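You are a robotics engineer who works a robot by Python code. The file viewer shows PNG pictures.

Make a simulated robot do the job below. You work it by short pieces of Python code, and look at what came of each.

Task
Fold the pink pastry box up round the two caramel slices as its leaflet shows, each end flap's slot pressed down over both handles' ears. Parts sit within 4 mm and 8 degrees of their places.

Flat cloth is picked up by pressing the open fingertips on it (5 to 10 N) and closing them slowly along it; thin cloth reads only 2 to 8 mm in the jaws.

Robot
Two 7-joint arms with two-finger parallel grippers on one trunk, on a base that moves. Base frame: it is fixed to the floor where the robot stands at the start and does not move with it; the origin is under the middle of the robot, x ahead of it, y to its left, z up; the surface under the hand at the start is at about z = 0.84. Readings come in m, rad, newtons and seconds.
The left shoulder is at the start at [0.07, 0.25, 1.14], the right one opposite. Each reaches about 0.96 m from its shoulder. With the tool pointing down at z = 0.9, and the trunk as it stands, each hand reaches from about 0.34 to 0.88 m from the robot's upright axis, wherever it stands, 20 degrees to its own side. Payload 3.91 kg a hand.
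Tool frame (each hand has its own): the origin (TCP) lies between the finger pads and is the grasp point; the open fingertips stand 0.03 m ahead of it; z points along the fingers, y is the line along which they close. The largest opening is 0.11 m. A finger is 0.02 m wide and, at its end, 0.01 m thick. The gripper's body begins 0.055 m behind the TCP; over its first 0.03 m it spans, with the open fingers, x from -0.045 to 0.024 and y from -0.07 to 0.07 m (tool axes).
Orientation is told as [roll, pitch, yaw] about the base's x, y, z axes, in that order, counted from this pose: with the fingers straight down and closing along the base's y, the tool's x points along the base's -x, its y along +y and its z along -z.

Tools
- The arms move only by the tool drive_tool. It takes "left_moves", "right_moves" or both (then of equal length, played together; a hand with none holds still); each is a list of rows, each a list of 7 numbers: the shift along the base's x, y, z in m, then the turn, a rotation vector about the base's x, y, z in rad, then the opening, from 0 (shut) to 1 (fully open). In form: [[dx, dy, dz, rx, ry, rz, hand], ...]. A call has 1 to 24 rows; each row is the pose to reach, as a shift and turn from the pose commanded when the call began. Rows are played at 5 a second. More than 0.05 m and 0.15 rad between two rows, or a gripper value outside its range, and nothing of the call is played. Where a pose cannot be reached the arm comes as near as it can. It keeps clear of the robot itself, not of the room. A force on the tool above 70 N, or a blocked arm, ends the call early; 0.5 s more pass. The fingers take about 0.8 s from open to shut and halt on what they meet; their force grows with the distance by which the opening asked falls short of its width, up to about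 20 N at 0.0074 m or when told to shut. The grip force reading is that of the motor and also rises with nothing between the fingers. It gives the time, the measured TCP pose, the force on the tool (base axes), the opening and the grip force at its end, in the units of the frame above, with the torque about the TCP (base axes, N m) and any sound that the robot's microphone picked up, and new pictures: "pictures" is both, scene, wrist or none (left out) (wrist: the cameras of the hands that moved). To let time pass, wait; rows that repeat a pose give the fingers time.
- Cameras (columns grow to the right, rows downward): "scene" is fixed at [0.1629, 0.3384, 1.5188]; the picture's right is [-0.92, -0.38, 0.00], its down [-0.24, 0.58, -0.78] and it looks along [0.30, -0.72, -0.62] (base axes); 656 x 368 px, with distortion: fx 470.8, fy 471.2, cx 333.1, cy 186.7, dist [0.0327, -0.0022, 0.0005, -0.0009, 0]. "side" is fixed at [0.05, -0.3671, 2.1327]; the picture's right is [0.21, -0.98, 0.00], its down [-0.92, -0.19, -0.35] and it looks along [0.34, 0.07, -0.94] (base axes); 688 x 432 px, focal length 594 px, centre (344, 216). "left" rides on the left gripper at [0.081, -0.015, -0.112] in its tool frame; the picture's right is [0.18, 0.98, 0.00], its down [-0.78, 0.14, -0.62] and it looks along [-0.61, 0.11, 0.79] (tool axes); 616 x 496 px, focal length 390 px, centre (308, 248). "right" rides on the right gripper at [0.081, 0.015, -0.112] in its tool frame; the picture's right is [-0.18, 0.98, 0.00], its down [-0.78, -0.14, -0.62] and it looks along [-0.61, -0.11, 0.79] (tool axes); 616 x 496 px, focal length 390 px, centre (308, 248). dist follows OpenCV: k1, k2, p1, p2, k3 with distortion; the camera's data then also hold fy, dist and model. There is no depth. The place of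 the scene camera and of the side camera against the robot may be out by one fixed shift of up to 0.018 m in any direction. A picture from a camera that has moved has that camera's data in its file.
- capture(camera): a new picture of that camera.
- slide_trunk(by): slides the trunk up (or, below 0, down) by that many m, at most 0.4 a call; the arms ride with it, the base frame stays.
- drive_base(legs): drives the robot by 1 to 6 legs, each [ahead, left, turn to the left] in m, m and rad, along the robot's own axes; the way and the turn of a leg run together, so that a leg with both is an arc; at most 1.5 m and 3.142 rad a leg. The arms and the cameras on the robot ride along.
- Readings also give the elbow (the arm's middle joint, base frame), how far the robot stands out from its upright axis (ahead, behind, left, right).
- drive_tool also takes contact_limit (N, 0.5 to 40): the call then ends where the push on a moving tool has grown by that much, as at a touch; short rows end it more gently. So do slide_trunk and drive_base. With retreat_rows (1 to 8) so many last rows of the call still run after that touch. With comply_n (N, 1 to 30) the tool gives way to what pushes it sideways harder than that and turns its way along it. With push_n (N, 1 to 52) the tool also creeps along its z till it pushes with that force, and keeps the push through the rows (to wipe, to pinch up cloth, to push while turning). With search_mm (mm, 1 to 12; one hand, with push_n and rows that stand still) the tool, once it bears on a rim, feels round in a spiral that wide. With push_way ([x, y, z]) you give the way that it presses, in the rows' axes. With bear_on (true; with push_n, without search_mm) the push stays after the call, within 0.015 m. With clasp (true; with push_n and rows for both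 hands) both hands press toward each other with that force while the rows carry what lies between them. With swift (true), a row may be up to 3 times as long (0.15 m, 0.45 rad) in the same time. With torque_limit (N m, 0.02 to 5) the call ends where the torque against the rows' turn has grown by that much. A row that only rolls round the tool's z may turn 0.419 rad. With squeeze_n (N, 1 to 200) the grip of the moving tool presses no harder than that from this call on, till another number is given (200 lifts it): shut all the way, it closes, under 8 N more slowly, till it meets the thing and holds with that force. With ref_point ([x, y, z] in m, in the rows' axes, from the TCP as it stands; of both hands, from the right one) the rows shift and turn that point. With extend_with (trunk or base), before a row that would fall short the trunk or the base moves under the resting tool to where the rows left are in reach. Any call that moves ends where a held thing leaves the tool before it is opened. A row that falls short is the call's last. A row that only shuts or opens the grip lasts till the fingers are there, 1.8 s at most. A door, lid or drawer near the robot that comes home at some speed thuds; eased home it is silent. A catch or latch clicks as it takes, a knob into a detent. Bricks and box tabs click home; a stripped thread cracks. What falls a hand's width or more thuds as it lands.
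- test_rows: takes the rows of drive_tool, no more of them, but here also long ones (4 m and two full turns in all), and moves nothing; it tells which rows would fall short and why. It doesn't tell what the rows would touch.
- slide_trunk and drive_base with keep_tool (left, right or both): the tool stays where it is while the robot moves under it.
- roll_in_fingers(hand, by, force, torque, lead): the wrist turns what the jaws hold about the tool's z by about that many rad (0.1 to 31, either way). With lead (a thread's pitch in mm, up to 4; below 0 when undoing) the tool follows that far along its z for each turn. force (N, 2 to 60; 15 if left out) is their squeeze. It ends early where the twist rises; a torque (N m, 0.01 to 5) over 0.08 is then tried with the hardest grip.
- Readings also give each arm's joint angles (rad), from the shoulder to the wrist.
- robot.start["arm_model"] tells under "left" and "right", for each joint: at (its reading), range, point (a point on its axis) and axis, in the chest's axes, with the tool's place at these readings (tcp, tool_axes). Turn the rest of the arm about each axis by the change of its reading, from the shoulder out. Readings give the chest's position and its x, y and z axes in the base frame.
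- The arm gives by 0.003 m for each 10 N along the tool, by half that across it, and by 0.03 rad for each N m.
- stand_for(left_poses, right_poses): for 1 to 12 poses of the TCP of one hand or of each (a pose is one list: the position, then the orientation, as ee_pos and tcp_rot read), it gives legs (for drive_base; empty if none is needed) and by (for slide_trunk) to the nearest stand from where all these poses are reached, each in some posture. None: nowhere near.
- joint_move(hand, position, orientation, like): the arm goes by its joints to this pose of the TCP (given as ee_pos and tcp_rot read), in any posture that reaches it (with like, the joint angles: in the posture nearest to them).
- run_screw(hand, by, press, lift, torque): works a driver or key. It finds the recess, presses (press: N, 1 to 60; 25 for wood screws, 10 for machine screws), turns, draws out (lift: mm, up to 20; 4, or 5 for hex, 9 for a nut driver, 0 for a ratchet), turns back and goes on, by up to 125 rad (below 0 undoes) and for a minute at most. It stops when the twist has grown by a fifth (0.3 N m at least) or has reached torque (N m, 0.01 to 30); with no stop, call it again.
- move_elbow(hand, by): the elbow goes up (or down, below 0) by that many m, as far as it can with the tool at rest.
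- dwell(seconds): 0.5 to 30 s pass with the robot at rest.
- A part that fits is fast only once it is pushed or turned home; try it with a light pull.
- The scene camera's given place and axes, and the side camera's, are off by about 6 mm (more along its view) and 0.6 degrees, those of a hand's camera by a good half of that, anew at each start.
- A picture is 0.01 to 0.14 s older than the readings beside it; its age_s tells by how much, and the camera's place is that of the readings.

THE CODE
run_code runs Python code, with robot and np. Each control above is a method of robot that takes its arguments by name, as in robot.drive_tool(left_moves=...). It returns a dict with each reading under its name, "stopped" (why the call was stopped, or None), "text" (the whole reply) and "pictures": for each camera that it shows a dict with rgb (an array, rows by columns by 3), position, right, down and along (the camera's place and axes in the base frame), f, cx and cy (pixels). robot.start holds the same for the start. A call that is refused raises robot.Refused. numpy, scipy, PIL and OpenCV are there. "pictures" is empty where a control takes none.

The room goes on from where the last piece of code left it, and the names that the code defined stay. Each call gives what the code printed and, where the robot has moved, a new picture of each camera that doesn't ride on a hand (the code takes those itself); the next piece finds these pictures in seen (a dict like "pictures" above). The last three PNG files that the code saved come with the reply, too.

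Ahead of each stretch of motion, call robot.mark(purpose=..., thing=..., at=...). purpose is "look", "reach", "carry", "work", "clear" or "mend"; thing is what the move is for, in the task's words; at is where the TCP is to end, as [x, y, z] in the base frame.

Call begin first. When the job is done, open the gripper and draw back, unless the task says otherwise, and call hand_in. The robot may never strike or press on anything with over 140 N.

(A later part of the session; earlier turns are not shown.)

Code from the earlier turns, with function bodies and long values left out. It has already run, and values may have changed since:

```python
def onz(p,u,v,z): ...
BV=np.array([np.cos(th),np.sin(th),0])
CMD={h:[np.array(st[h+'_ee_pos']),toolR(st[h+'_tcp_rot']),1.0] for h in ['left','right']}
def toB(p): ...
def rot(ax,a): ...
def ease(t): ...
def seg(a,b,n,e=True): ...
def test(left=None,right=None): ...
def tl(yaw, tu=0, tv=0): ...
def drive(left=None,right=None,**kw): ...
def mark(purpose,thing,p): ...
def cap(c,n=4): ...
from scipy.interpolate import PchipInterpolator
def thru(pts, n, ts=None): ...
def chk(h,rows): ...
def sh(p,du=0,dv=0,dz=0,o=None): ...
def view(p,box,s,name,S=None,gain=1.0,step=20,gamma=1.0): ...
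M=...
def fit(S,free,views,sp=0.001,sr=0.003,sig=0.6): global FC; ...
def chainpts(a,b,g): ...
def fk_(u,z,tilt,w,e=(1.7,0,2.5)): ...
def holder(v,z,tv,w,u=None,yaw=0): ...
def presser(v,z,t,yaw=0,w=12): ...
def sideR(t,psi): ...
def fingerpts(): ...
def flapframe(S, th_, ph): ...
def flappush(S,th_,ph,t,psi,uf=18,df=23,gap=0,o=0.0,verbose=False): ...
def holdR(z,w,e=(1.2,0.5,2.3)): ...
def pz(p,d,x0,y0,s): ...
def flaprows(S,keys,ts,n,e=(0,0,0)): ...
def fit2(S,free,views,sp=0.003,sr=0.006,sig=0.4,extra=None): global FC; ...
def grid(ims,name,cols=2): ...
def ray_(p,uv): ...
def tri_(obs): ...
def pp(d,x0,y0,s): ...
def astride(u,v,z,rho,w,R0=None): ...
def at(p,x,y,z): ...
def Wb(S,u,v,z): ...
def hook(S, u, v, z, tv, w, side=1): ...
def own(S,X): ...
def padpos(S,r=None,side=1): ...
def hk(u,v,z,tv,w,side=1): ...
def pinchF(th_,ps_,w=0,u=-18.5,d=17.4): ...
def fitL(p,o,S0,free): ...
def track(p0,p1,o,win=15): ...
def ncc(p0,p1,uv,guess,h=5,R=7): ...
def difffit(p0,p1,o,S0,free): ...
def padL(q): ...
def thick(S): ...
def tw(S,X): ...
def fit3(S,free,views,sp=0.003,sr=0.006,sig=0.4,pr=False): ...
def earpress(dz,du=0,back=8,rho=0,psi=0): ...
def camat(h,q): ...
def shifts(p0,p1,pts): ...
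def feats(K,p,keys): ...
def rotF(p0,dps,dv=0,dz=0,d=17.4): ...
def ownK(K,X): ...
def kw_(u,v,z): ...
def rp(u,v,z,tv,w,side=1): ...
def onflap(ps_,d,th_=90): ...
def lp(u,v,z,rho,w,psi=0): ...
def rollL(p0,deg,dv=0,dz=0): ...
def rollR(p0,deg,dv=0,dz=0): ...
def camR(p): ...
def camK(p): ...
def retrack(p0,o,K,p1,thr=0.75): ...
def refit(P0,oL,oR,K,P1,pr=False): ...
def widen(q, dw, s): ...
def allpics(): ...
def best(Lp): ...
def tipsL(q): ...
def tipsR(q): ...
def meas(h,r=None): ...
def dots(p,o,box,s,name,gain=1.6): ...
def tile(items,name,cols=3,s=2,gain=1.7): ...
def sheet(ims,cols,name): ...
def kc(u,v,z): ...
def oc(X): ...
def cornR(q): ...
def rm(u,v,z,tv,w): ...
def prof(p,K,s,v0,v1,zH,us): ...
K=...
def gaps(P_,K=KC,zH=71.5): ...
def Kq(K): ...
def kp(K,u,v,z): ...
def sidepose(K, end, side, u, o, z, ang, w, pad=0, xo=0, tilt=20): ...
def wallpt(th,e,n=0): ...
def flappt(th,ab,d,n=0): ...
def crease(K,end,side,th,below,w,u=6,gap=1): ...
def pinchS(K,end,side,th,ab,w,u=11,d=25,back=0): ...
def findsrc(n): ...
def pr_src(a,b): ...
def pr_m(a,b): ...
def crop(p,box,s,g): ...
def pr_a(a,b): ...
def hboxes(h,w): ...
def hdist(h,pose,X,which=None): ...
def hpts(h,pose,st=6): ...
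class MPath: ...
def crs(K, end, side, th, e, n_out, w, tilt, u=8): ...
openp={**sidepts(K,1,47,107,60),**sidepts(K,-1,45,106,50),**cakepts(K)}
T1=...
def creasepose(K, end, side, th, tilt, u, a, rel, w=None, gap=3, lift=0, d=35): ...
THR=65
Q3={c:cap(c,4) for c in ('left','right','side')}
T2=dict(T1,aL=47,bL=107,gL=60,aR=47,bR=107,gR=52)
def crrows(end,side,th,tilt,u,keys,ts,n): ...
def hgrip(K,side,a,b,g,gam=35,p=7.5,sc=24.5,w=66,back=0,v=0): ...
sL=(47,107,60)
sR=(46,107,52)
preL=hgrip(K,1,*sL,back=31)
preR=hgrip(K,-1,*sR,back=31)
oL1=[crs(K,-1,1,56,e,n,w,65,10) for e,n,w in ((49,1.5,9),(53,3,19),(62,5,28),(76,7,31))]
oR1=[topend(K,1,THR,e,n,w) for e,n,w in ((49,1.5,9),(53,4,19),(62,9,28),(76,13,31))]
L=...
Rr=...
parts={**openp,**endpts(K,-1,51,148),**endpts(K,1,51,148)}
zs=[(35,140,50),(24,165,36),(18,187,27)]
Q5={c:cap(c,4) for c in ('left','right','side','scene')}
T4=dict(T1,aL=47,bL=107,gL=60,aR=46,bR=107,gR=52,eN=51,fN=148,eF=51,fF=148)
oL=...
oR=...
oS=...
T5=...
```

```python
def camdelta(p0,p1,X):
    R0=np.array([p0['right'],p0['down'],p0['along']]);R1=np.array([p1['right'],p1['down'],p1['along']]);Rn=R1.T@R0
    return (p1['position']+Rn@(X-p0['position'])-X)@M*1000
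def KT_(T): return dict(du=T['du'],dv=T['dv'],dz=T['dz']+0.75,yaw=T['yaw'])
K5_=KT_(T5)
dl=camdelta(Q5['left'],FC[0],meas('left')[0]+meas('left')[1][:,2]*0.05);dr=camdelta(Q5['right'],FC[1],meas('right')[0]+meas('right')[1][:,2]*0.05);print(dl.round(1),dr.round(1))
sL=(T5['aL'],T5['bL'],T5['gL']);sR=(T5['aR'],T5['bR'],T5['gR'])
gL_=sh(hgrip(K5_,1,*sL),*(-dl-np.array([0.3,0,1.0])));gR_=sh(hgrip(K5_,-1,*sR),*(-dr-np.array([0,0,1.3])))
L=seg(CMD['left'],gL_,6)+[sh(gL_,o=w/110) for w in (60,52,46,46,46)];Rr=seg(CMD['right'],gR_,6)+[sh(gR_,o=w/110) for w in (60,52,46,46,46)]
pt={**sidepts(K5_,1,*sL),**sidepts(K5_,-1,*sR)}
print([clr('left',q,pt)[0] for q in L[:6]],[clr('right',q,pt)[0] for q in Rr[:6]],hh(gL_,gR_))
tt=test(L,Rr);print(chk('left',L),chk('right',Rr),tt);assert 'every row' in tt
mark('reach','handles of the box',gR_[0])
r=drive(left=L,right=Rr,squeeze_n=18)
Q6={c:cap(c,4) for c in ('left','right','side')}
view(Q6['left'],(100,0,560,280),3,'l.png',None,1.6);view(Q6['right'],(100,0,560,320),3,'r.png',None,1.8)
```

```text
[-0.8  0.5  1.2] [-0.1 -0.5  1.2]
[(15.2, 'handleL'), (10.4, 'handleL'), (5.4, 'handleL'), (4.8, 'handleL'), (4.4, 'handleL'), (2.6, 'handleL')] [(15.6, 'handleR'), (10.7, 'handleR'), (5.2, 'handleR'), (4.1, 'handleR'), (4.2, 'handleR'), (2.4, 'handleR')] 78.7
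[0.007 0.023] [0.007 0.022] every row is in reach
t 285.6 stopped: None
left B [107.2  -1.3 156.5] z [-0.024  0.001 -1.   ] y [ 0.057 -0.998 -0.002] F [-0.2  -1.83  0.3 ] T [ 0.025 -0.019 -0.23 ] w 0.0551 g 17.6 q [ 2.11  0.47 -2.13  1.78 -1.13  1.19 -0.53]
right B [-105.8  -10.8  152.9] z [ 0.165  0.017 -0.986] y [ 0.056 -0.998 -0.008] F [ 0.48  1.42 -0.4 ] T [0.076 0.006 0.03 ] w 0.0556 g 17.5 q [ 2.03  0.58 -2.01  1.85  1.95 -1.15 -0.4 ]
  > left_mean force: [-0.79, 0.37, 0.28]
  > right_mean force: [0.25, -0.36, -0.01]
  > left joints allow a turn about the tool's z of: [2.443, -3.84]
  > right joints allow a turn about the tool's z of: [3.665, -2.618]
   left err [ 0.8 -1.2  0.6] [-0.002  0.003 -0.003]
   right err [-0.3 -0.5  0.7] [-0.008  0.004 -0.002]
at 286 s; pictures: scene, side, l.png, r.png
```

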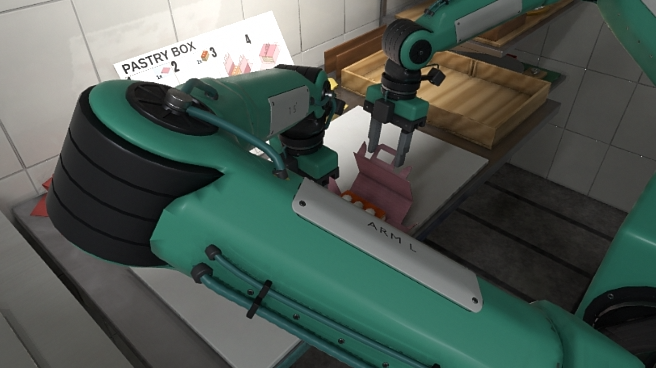

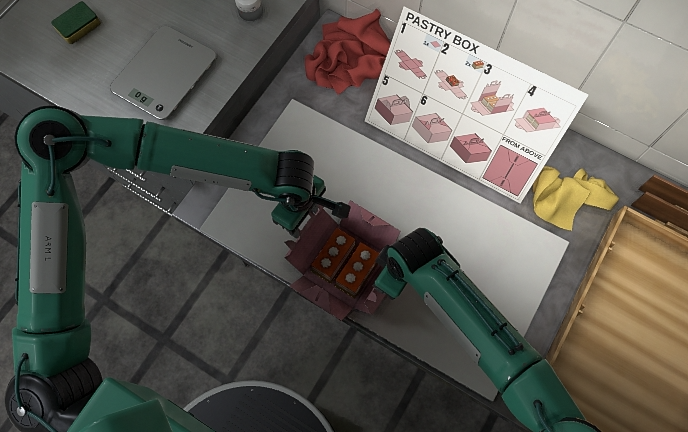

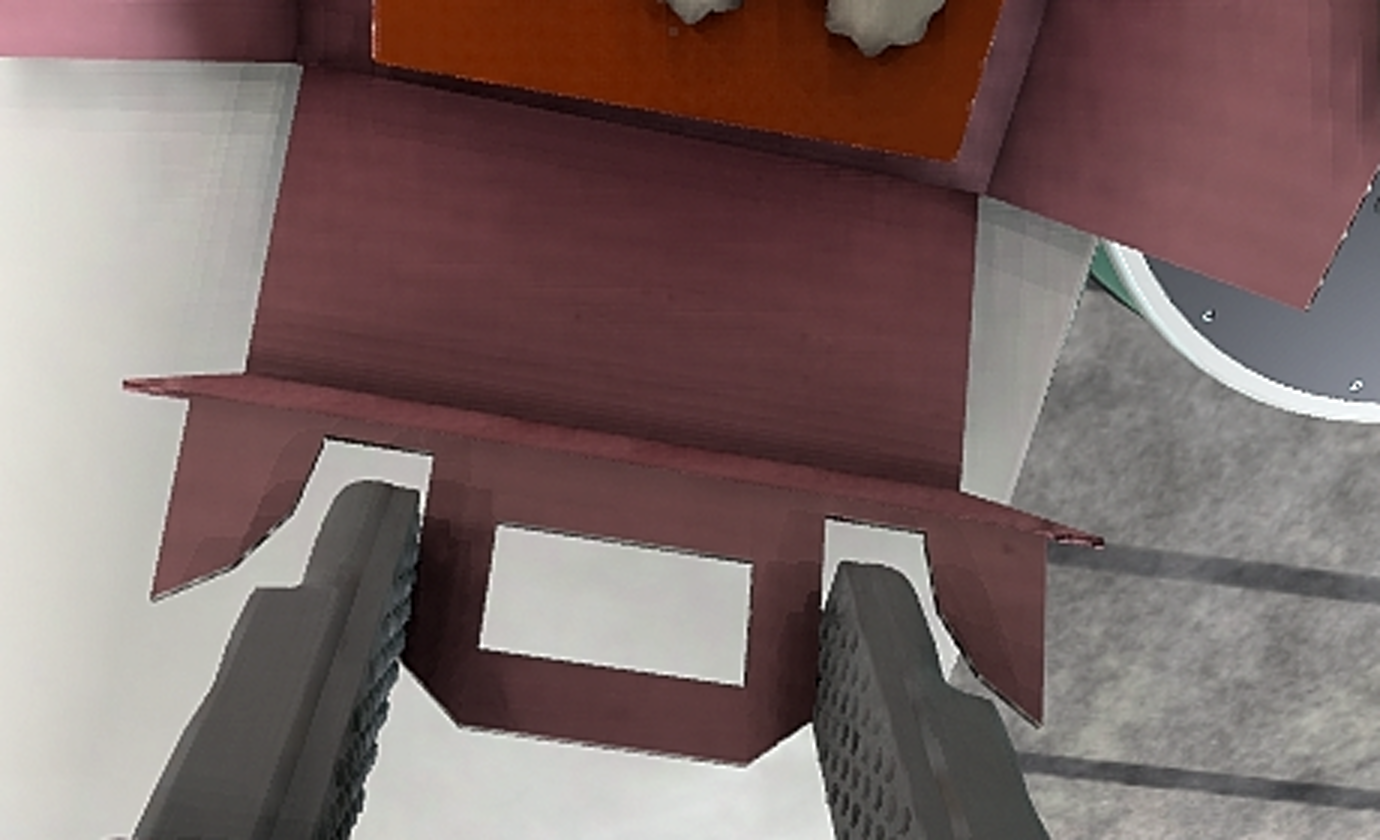

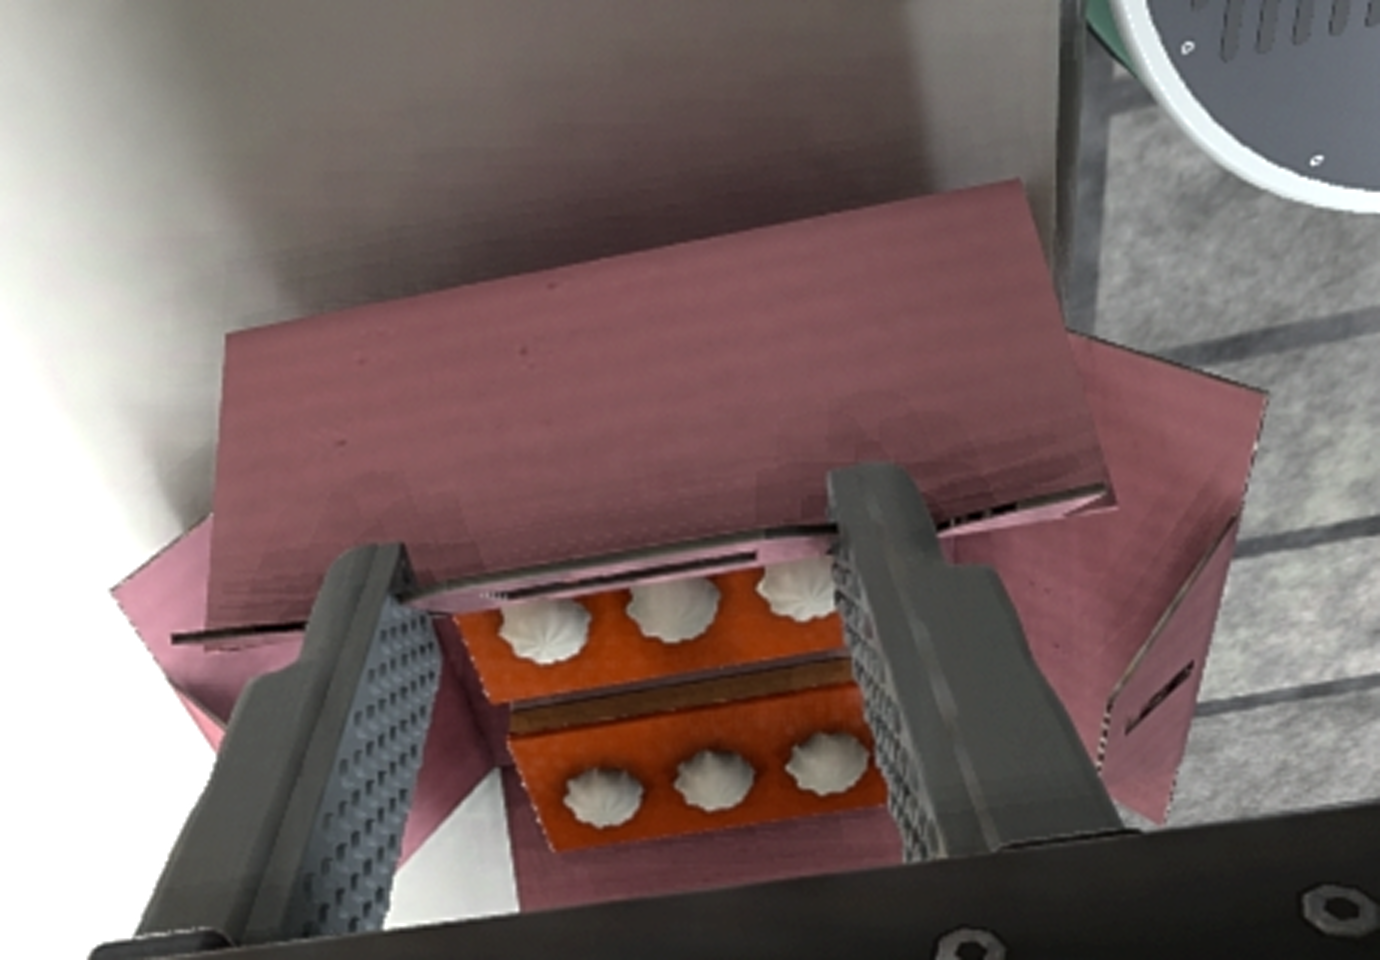

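```python
oL6=pp({('lid',1,1):(124,385),('lid',1,-1):(1104,543),('ear',1,1):(153,601),('ear',1,-1):(1043,727),('top',1,1):(461,726),('top',1,-1):(749,767),('hole0',1,1):(497,524),('hole0',1,-1):(753,561),('hole1',1,1):(480,648),('hole1',1,-1):(745,686),('hroot',1,1):(433,455),('hroot',1,-1):(825,518),('w',1,1):(247,373),('w',1,-1):(961,492),('b',1,1):(301,65),('b',1,-1):(983,195),('ew',1,-1):(1308,310)},100,0,3)
oR6=pp({('w',-1,1):(226,334),('w',-1,-1):(1019,177),('lid',-1,1):(205,650),('lid',-1,-1):(1117,509),('ear',-1,1):(171,638),('ear',-1,-1):(1106,488),('ew',-1,1):(110,593),('ew',-1,-1):(1268,394),('ew',1,-1):(1165,823),('ft',-1,-1):(1113,705),('fb',-1,-1):(1238,518),('top',-1,-1):(762,531),('top',-1,1):(455,583),('b',1,1):(500,767)},100,0,3)
T6=fit(T5,['du','dv','dz','yaw','aL','bL','gL','aR','bR','gR','eN','fN','eF'],[(Q6['left'],oL6),(Q6['right'],oR6)],sp=0.001,sr=0.004)
view(FC[0],(100,0,560,280),3,'l.png',T6,1.6);view(FC[1],(100,0,560,320),3,'r.png',T6,1.8)
K6_=KT_(T6)
def H2of(a,b): return np.array([66.3,0])+67.3*dirv(a)+65.3*dirv(b)
def hfr(K,side,H2,g): return kp(K,side*H2[0],0,H2[1]),QK_(K)@rot(BV,side*np.radians(g))
GZ={};DZ={}
for i,(h,sd,n) in enumerate((('left',1,'L'),('right',-1,'R'))):
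    m=meas(h);tip=m[0]+m[1][:,2]*0.03;d=camdelta(Q6[h],FC[i],tip);DZ[h]=d
    H2=H2of(T6['a'+n],T6['b'+n]);g=T6['g'+n];o,Q=hfr(K6_,sd,H2,g)
    pos=m[0]+M@d/1000;GZ[h]=(Q.T@(pos-o),Q.T@CMD[h][1])
    t=ownK(K6_,pos+m[1][:,2]*0.03);t2=np.array([sd*t[0],t[2]])-H2;zz=(Kq(K6_).T@m[1][:,2]);tau=np.degrees(np.arctan2(-zz[2],-sd*zz[0]))
    C=t2-10*dirv(tau+90);print(h,'adj',d.round(1),'err',(toB(m[0])-toB(CMD[h][0])).round(1),'gamma %.1f sc %.1f p %.1f v %.1f'%(tau-g,C@dirv(g),-C@dirv(g+90),t[1]))
```

```text
rms 0.97 {'du': '3.8+-0.9', 'dv': '-5.1+-0.8', 'dz': '0.6+-0.8', 'yaw': '-2.5+-0.2', 'aL': '47.2+-0.4', 'bL': '107.3+-0.3', 'gL': '55.9+-0.6', 'aR': '46.9+-0.3', 'bR': '109.8+-0.3', 'gR': '45.8+-0.4', 'eN': '52.0+-0.3', 'fN': '139.8+-0.6', 'eF': '52.5+-0.6'} [ 0.5  0.4 -0.1 -0.   0.3 -0.3 -0.5 -0.4  0.1  0.8 -0.6  0.6]
left adj [ 0.5  0.3 -0.1] err [ 0.8 -1.2  0.6] gamma 32.8 sc 23.0 p 9.4 v -0.4
right adj [-0.  -0.4  0.5] err [-0.3 -0.5  0.7] gamma 34.7 sc 25.0 p 10.0 v -1.0
at 286 s; pictures: l.png, r.png
```

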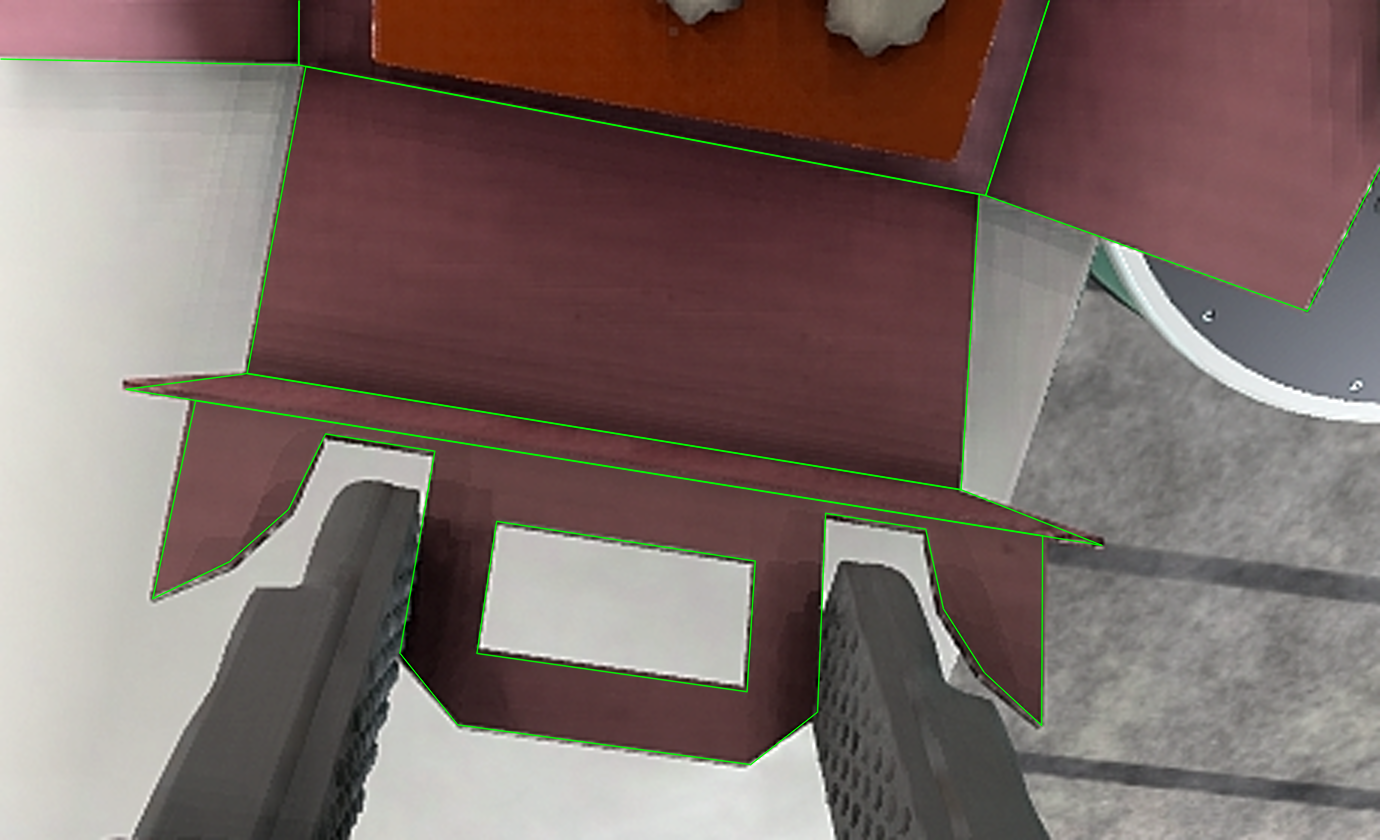

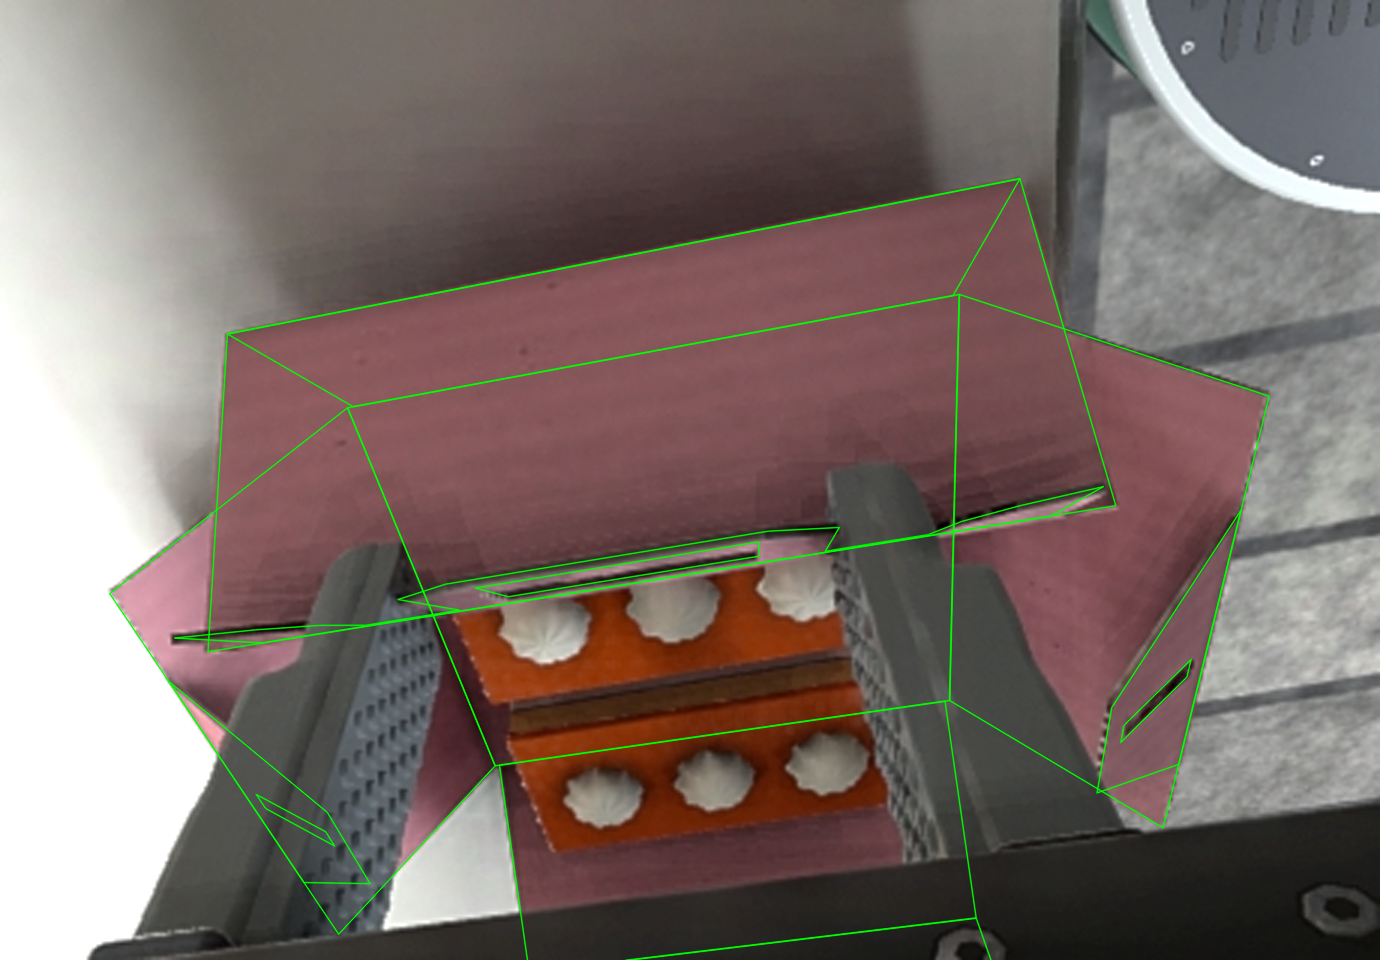

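```python
def onK(p,K,x,y,z): return ownK(K,onz(p,x,y,kp(K,0,0,z)[2])).round(1)
for z in (44,47):
    print(z,[onK(FC[0],K6_,100+X/3-.5,Y/3-.5,z) for X,Y in ((375,64),(955,160))],[onK(FC[1],K6_,100+X/3-.5,Y/3-.5,z) for X,Y in ((492,703),(510,742),(556,852))])
o3=pp({('ew',-1,1):(98,81),('ew',1,1):(91,432),('fb',-1,1):(96,156),('fb',1,1):(93,365),('ew',-1,-1):(657,88),('ew',1,-1):(569,616),('b',-1,-1):(610,146),('b',1,-1):(549,539),('b',1,1):(285,450),('ft',-1,-1):(483,291)},0,0,2)
T3f=fit(T2,['du','dv','dz','yaw','eN','eF','fN'],[(Q3['left'],o3)]);K3f=KT_(T3f)
for z in (44,47): print(z,[onK(FC[0],K3f,X/2-.5,Y/2-.5,z) for X,Y in ((234,129),(461,142),(229,273),(443,315),(224,313),(218,443),(412,507))])
def zpose(h,K,a,b,g,err=(0,0,0),o=46/110):
    sd=1 if h=='left' else -1;o_,Q=hfr(K,sd,H2of(a,b),g)
    return sh([o_+Q@GZ[h][0],Q@GZ[h][1],o],*(-np.array(err,float)))
def zrows(h,K,keys,ts,n,e0,e1):
    f=PchipInterpolator(ts,np.array(keys,float));out=[]
    for t in np.linspace(0,1,n+1)[1:]:
        s=0.5*t+0.5*ease(t);out.append(zpose(h,K,*f(s),np.array(e0)*(1-t)+np.array(e1)*t))
    return out
EZ0={h:DZ[h]+toB(meas(h)[0])-toB(CMD[h][0]) for h in DZ};print(EZ0)
kk=[(33,121,48),(23,146,41),(19,166,36),(18,174,34)]
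sL=(T6['aL'],T6['bL'],T6['gL']);sR=(T6['aR'],T6['bR'],T6['gR'])
L=zrows('left',K6_,[sL]+kk,[0,0.24,0.6,0.88,1],14,EZ0['left'],EZ0['left']+[0,0,0.6]);Rr=zrows('right',K6_,[sR]+kk,[0,0.24,0.6,0.88,1],14,EZ0['right'],EZ0['right']+[0,0,0.5])
print([H2of(*k[:2]).round(1) for k in kk]);ck={**cakepts(K6_),**endpts(K6_,1,52,142),**endpts(K6_,-1,52,142)}
print([clr('left',q,ck)[0] for q in L[::3]+L[-1:]],[clr('right',q,ck)[0] for q in Rr[::3]+Rr[-1:]],min(hh(a,b) for a,b in zip(L,Rr)))
print(chk('left',L),chk('right',Rr),test(L,Rr))
```

```text
44 [array([57.4, 49.8, 44. ]), array([ 55.1, -50.9,  44. ])] [array([-4.6, 51. , 44. ]), array([10.4, 50.3, 44. ]), array([58.7, 49.4, 44. ])]
47 [array([57. , 49.3, 47. ]), array([ 54.8, -50. ,  47. ])] [array([-7.5, 50. , 47. ]), array([ 7.2, 49.3, 47. ]), array([54.9, 48.4, 47. ])]
rms 0.34 {'du': '3.3+-1.2', 'dv': '-3.1+-1.2', 'dz': '-1.2+-1.2', 'yaw': '-3.0+-0.2', 'eN': '50.8+-0.3', 'eF': '50.6+-1.2', 'fN': '108.9+-1.0'} [-0.  -0.   0.  -0.4  0.3 -0. ]
44 [array([-55. ,  54.9,  44. ]), array([-55. , -49.4,  44. ]), array([-6. , 53.2, 44. ]), array([ -5.6, -50.2,  44. ]), array([ 8.6, 54.8, 44. ]), array([57.4, 54. , 44. ]), array([ 56. , -46.5,  44. ])]
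47 [array([-54.3,  50.5,  47. ]), array([-54.3, -52.2,  47. ]), array([-6.1, 48.8, 47. ]), array([ -5.7, -52.9,  47. ]), array([ 8.2, 50.3, 47. ]), array([56.3, 49.6, 47. ]), array([ 54.9, -49.3,  47. ])]
{'left': array([ 1.3041, -0.9398,  0.4417]), 'right': array([-0.3414, -0.9145,  1.1939])}
[array([89.1, 92.6]), array([74.1, 62.8]), array([66.6, 37.7]), array([65.4, 27.6])]
[(82.6, 'cake'), (67.1, 'cake'), (43.7, 'cake'), (20.3, 'cake'), (11.9, 'cake'), (11.7, 'cake')] [(82.2, 'cake'), (68.1, 'cake'), (44.8, 'cake'), (21.9, 'cake'), (14.6, 'cake'), (14.5, 'cake')] 82.1
[0.009 0.038] [0.009 0.04 ] every row is in reach
at 286 s; pictures: scene, side
```

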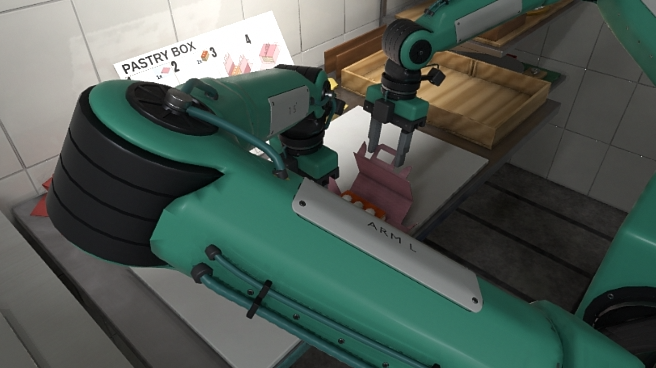

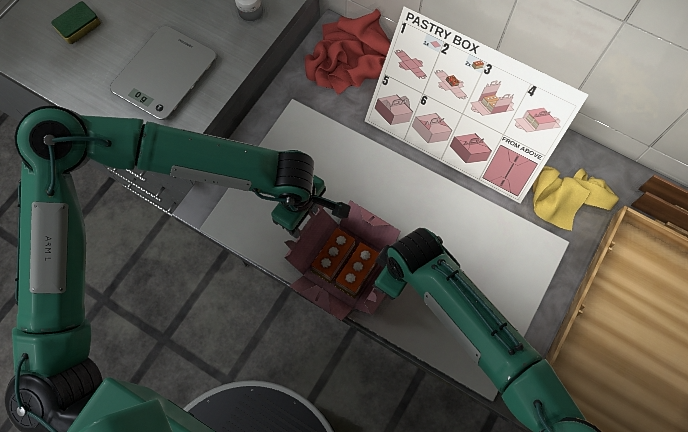

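```python
mark('work','creases of both lids and handles',Rr[-1][0])
r=drive(left=L+[L[-1]]*2,right=Rr+[Rr[-1]]*2)
Q7={c:cap(c,4) for c in ('left','right','side','scene')}
T7=dict(T6,aL=18,bL=174,gL=34,aR=18,bR=174,gR=34)
view(Q7['left'],(0,0,616,350),2.2,'l.png',T7,1.6) if False else None
view(Q7['left'],(0,0,616,350),2,'l.png',T7,1.6);view(Q7['right'],(0,0,616,350),2,'r.png',T7,1.8);view(Q7['side'],(250,180,430,340),5,'s.png',T7,1.5)
```

```text
t 288.9 stopped: None
left B [97.  -2.2 63.4] z [-0.392 -0.014 -0.92 ] y [ 0.051 -0.999 -0.006] F [1.52 0.12 1.5 ] T [-0.12   0.083  0.   ] w 0.0551 g 17.5 q [ 1.86  0.62 -2.09  1.82 -1.17  0.84 -0.65]
right B [-88.5  -9.2  62.9] z [ 0.357  0.024 -0.934] y [ 0.054 -0.999 -0.005] F [-0.97  1.18  1.1 ] T [ 0.051 -0.007  0.02 ] w 0.0556 g 17.8 q [ 1.82  0.63 -2.02  1.86  1.83 -0.89 -0.43]
  > left_mean force: [0.68, 1.24, 0.75]
  > right_mean force: [-0.21, -0.23, 0.35]
  > left joints allow a turn about the tool's z of: [2.443, -4.014]
  > right joints allow a turn about the tool's z of: [3.84, -2.618]
   left err [ 2.3 -1.7 -0.4] [-0.003  0.005  0.002]
   right err [ 0.5  0.4 -0.9] [-0.007 -0.002  0.   ]
at 289 s; pictures: scene, side, l.png, r.png, s.png
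```

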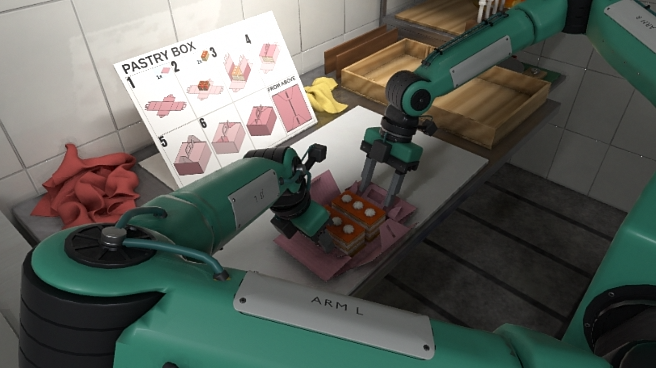

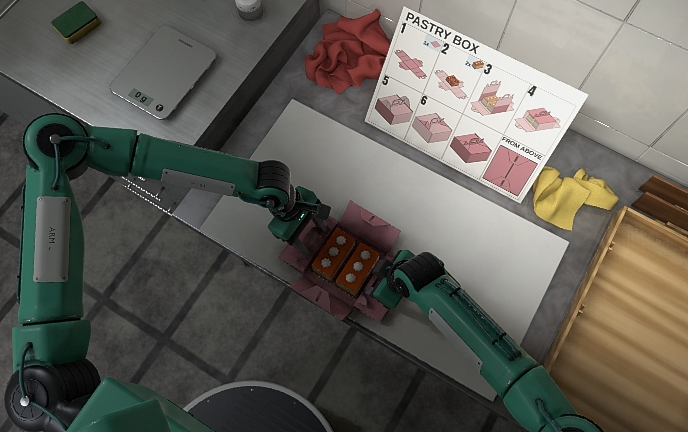

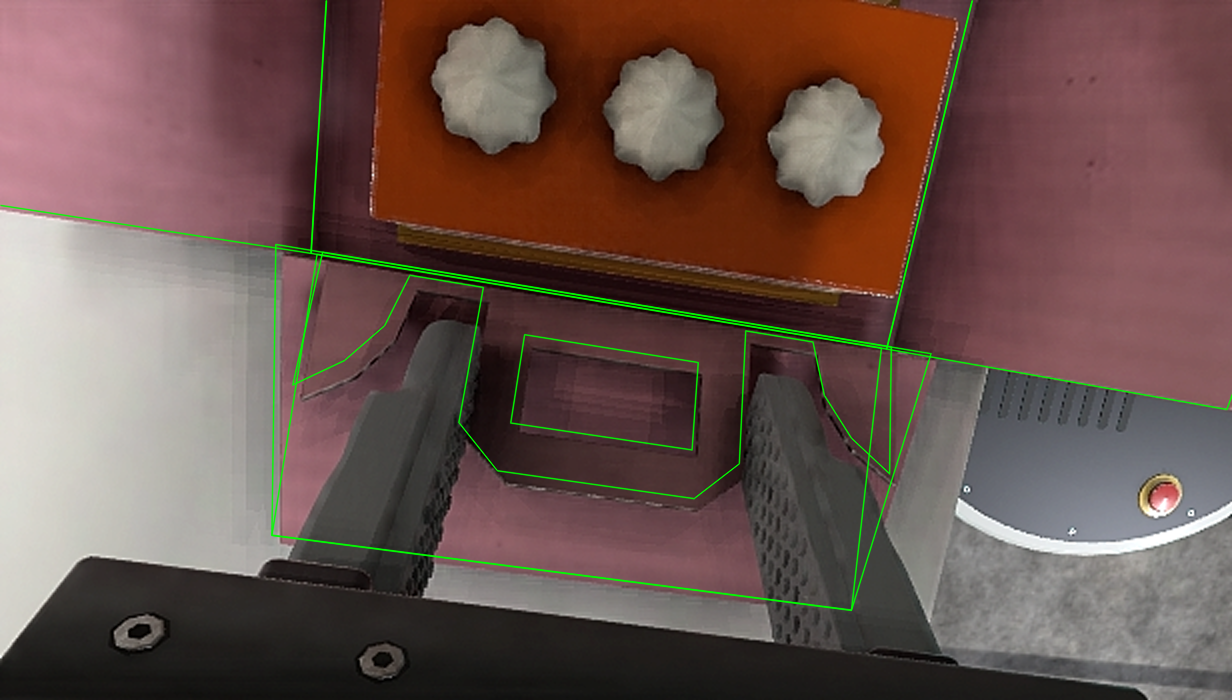

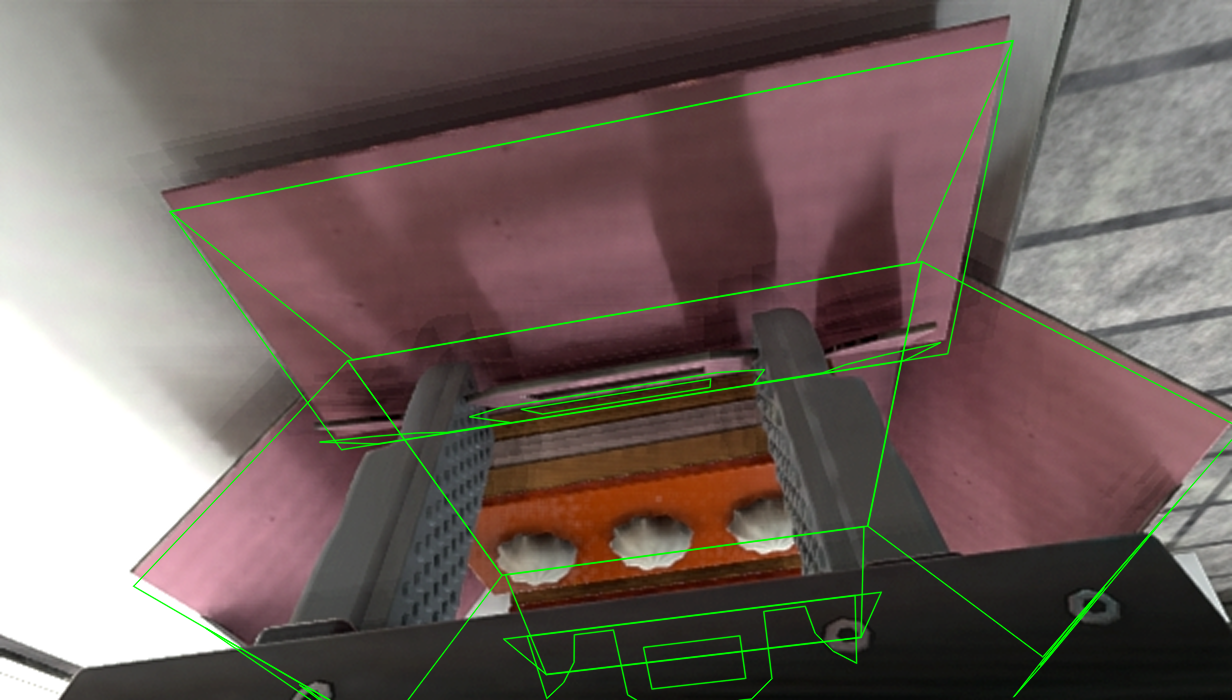

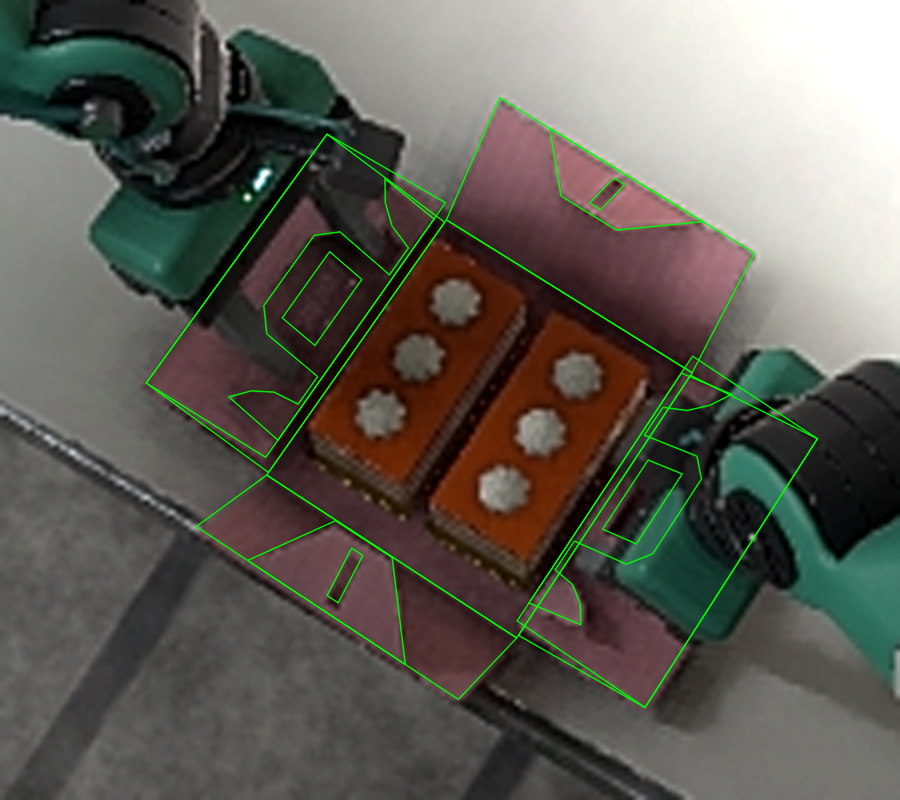

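```python
view(Q7['left'],(100,80,616,330),2.6,'l.png',None,2.0);view(Q7['right'],(40,0,616,330),2.4,'r.png',None,1.8);view(Q7['scene'],(260,140,440,300),6,'s.png',None,1.6)
```

```text
at 289 s; pictures: l.png, r.png, s.png
```

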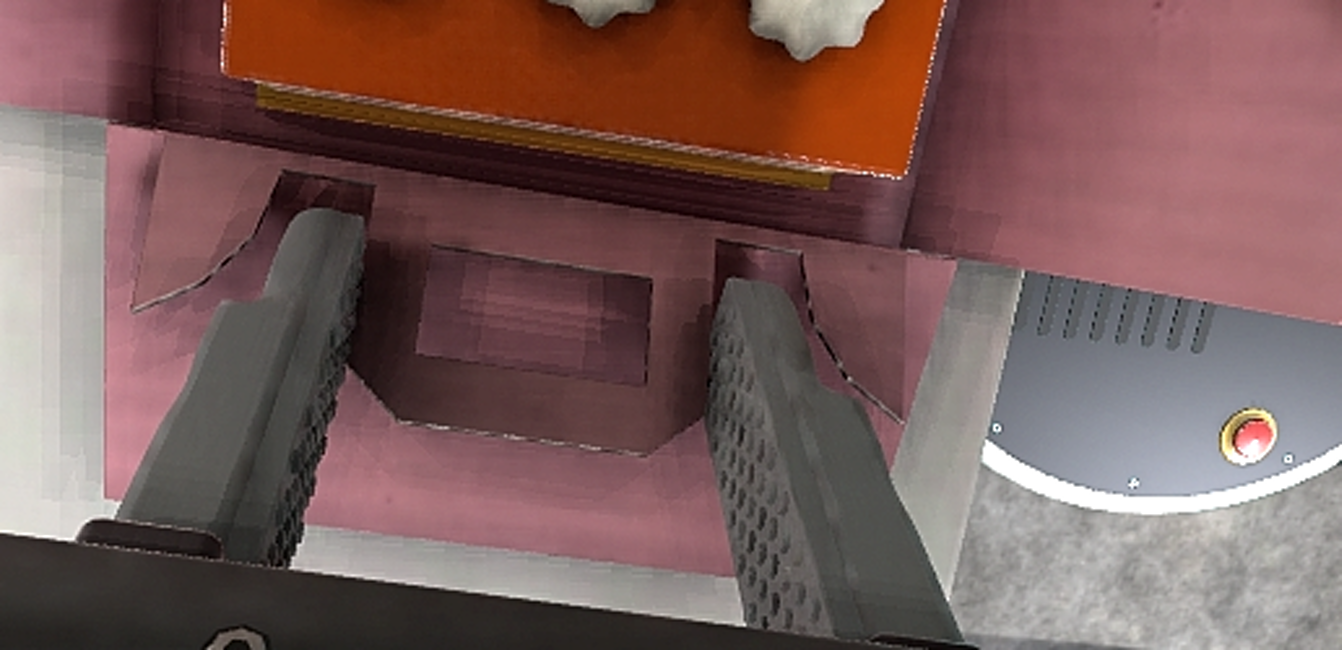

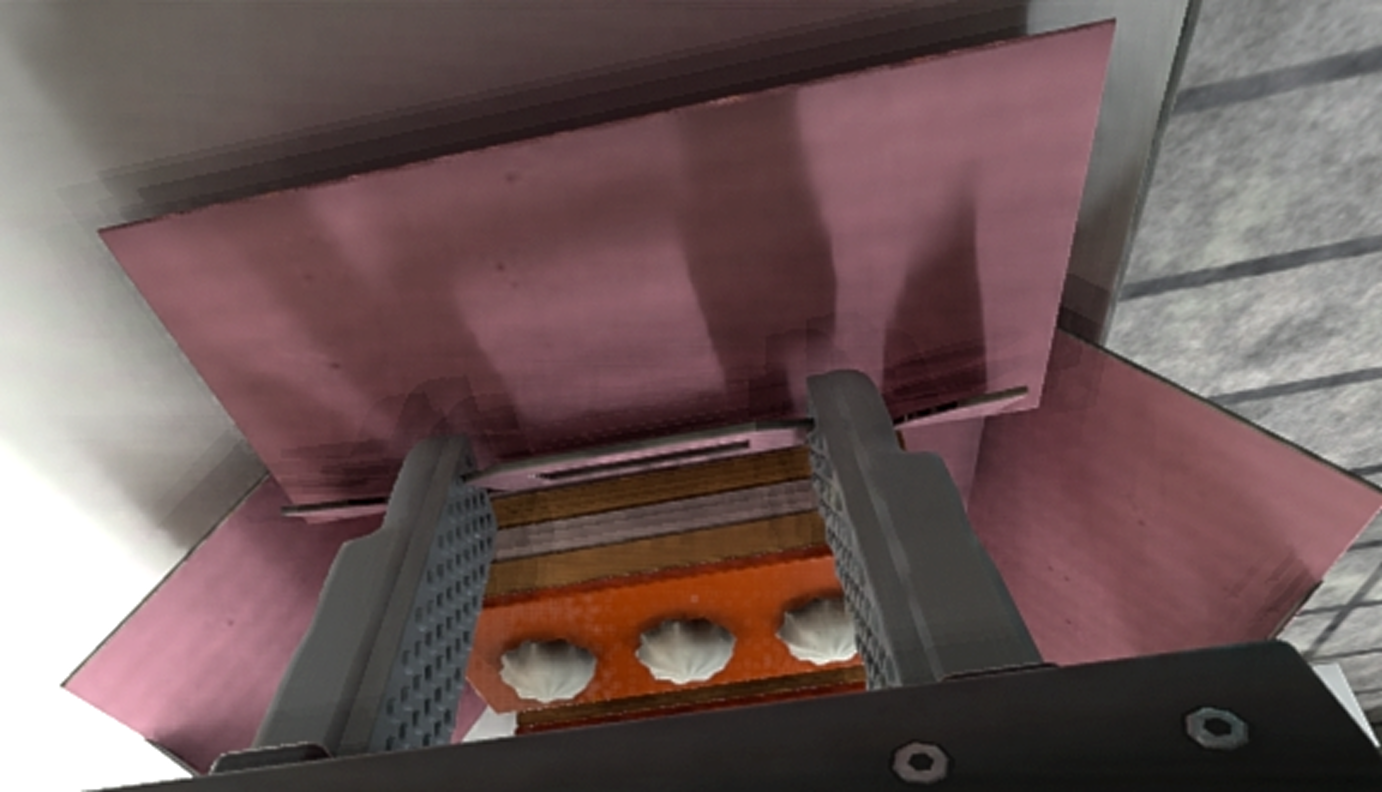

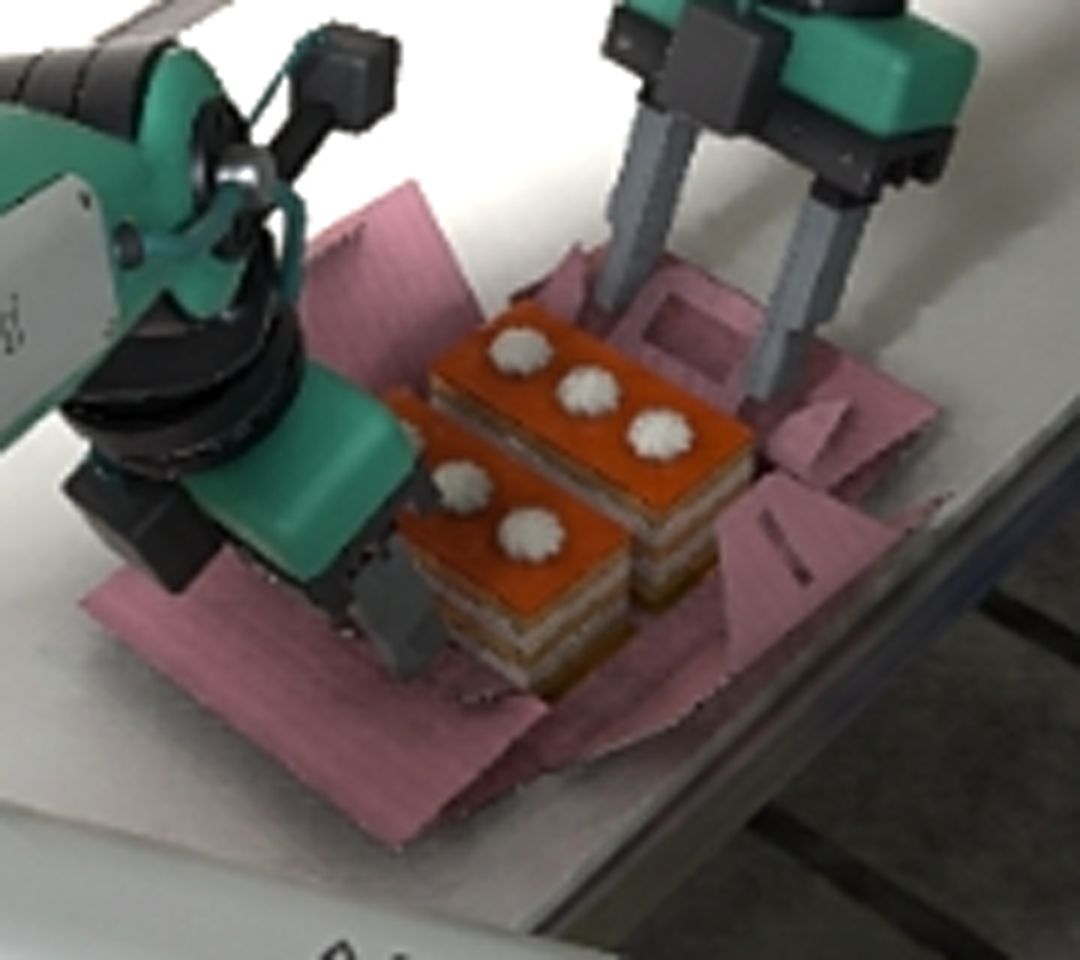

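```python
oL7=pp({('lid',1,1):(108,124),('lid',1,-1):(956,260),('ear',1,1):(132,312),('ear',1,-1):(903,423),('top',1,1):(399,422),('top',1,-1):(648,455),('hole0',1,1):(432,245),('hole0',1,-1):(653,278),('hole1',1,1):(416,353),('hole1',1,-1):(644,386),('hroot',1,1):(376,184),('hroot',1,-1):(717,240),('w',1,1):(104,498),('b',1,-1):(900,247)},100,80,2.6)
oL7[('ew',1,-1)]=np.array([614.5,205.5])
oR7=pp({('w',-1,1):(98,230),('w',-1,-1):(1116,18),('lid',-1,1):(308,523),('lid',-1,-1):(1038,408),('ear',-1,1):(282,512),('ear',-1,-1):(1027,390),('ew',-1,1):(61,686),('fb',-1,1):(146,739),('fb',-1,-1):(1322,583),('top',-1,-1):(757,426)},40,0,2.4)
del oL7[('ew',1,-1)]
oS7=pp({('w',1,1):(80,603),('w',1,-1):(396,850),('lid',1,-1):(551,706),('w',-1,-1):(942,411),('ear',-1,-1):(851,399),('ear',-1,1):(580,243),('ew',-1,1):(413,179),('ew',-1,-1):(952,494),('ft',-1,-1):(777,473),('ft',1,-1):(716,520),('fb',-1,-1):(899,534)},260,140,6)
T7=fit(T7,['du','dv','dz','yaw','aL','bL','gL','aR','bR','gR','eN','fN','eF'],[(Q7['left'],oL7),(Q7['right'],oR7),(Q7['scene'],oS7)],sp=0.0015,sr=0.004)
for n in 'LR': print(n,'lid fold %.1f handle fold %.1f'%(T7['b'+n]-T7['a'+n],T7['b'+n]-T7['g'+n]),H2of(T7['a'+n],T7['b'+n]).round(1))
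view(FC[0],(0,0,616,350),2,'l.png',T7,1.6);view(FC[1],(0,0,616,350),2,'r.png',T7,1.8);view(Q7['scene'],(260,140,440,300),6,'s.png',T7,1.6)
```

```text
rms 0.70 {'du': '3.3+-0.7', 'dv': '-5.7+-0.6', 'dz': '-0.5+-0.8', 'yaw': '-2.3+-0.1', 'aL': '16.2+-0.5', 'bL': '172.6+-0.5', 'gL': '32.8+-0.6', 'aR': '17.4+-0.4', 'bR': '173.6+-0.3', 'gR': '34.0+-0.4', 'eN': '51.7+-0.3', 'fN': '141.0+-2.1', 'eF': '52.4+-0.4'} [ 0.3 -1.2 -0.9 -0.   0.4 -0.4 -0.5  1.1  0.3  0.3 -1.4 -0. ]
L lid fold 156.4 handle fold 139.7 [66.2 27.2]
R lid fold 156.2 handle fold 139.6 [65.6 27.4]
at 289 s; pictures: l.png, r.png, s.png
```

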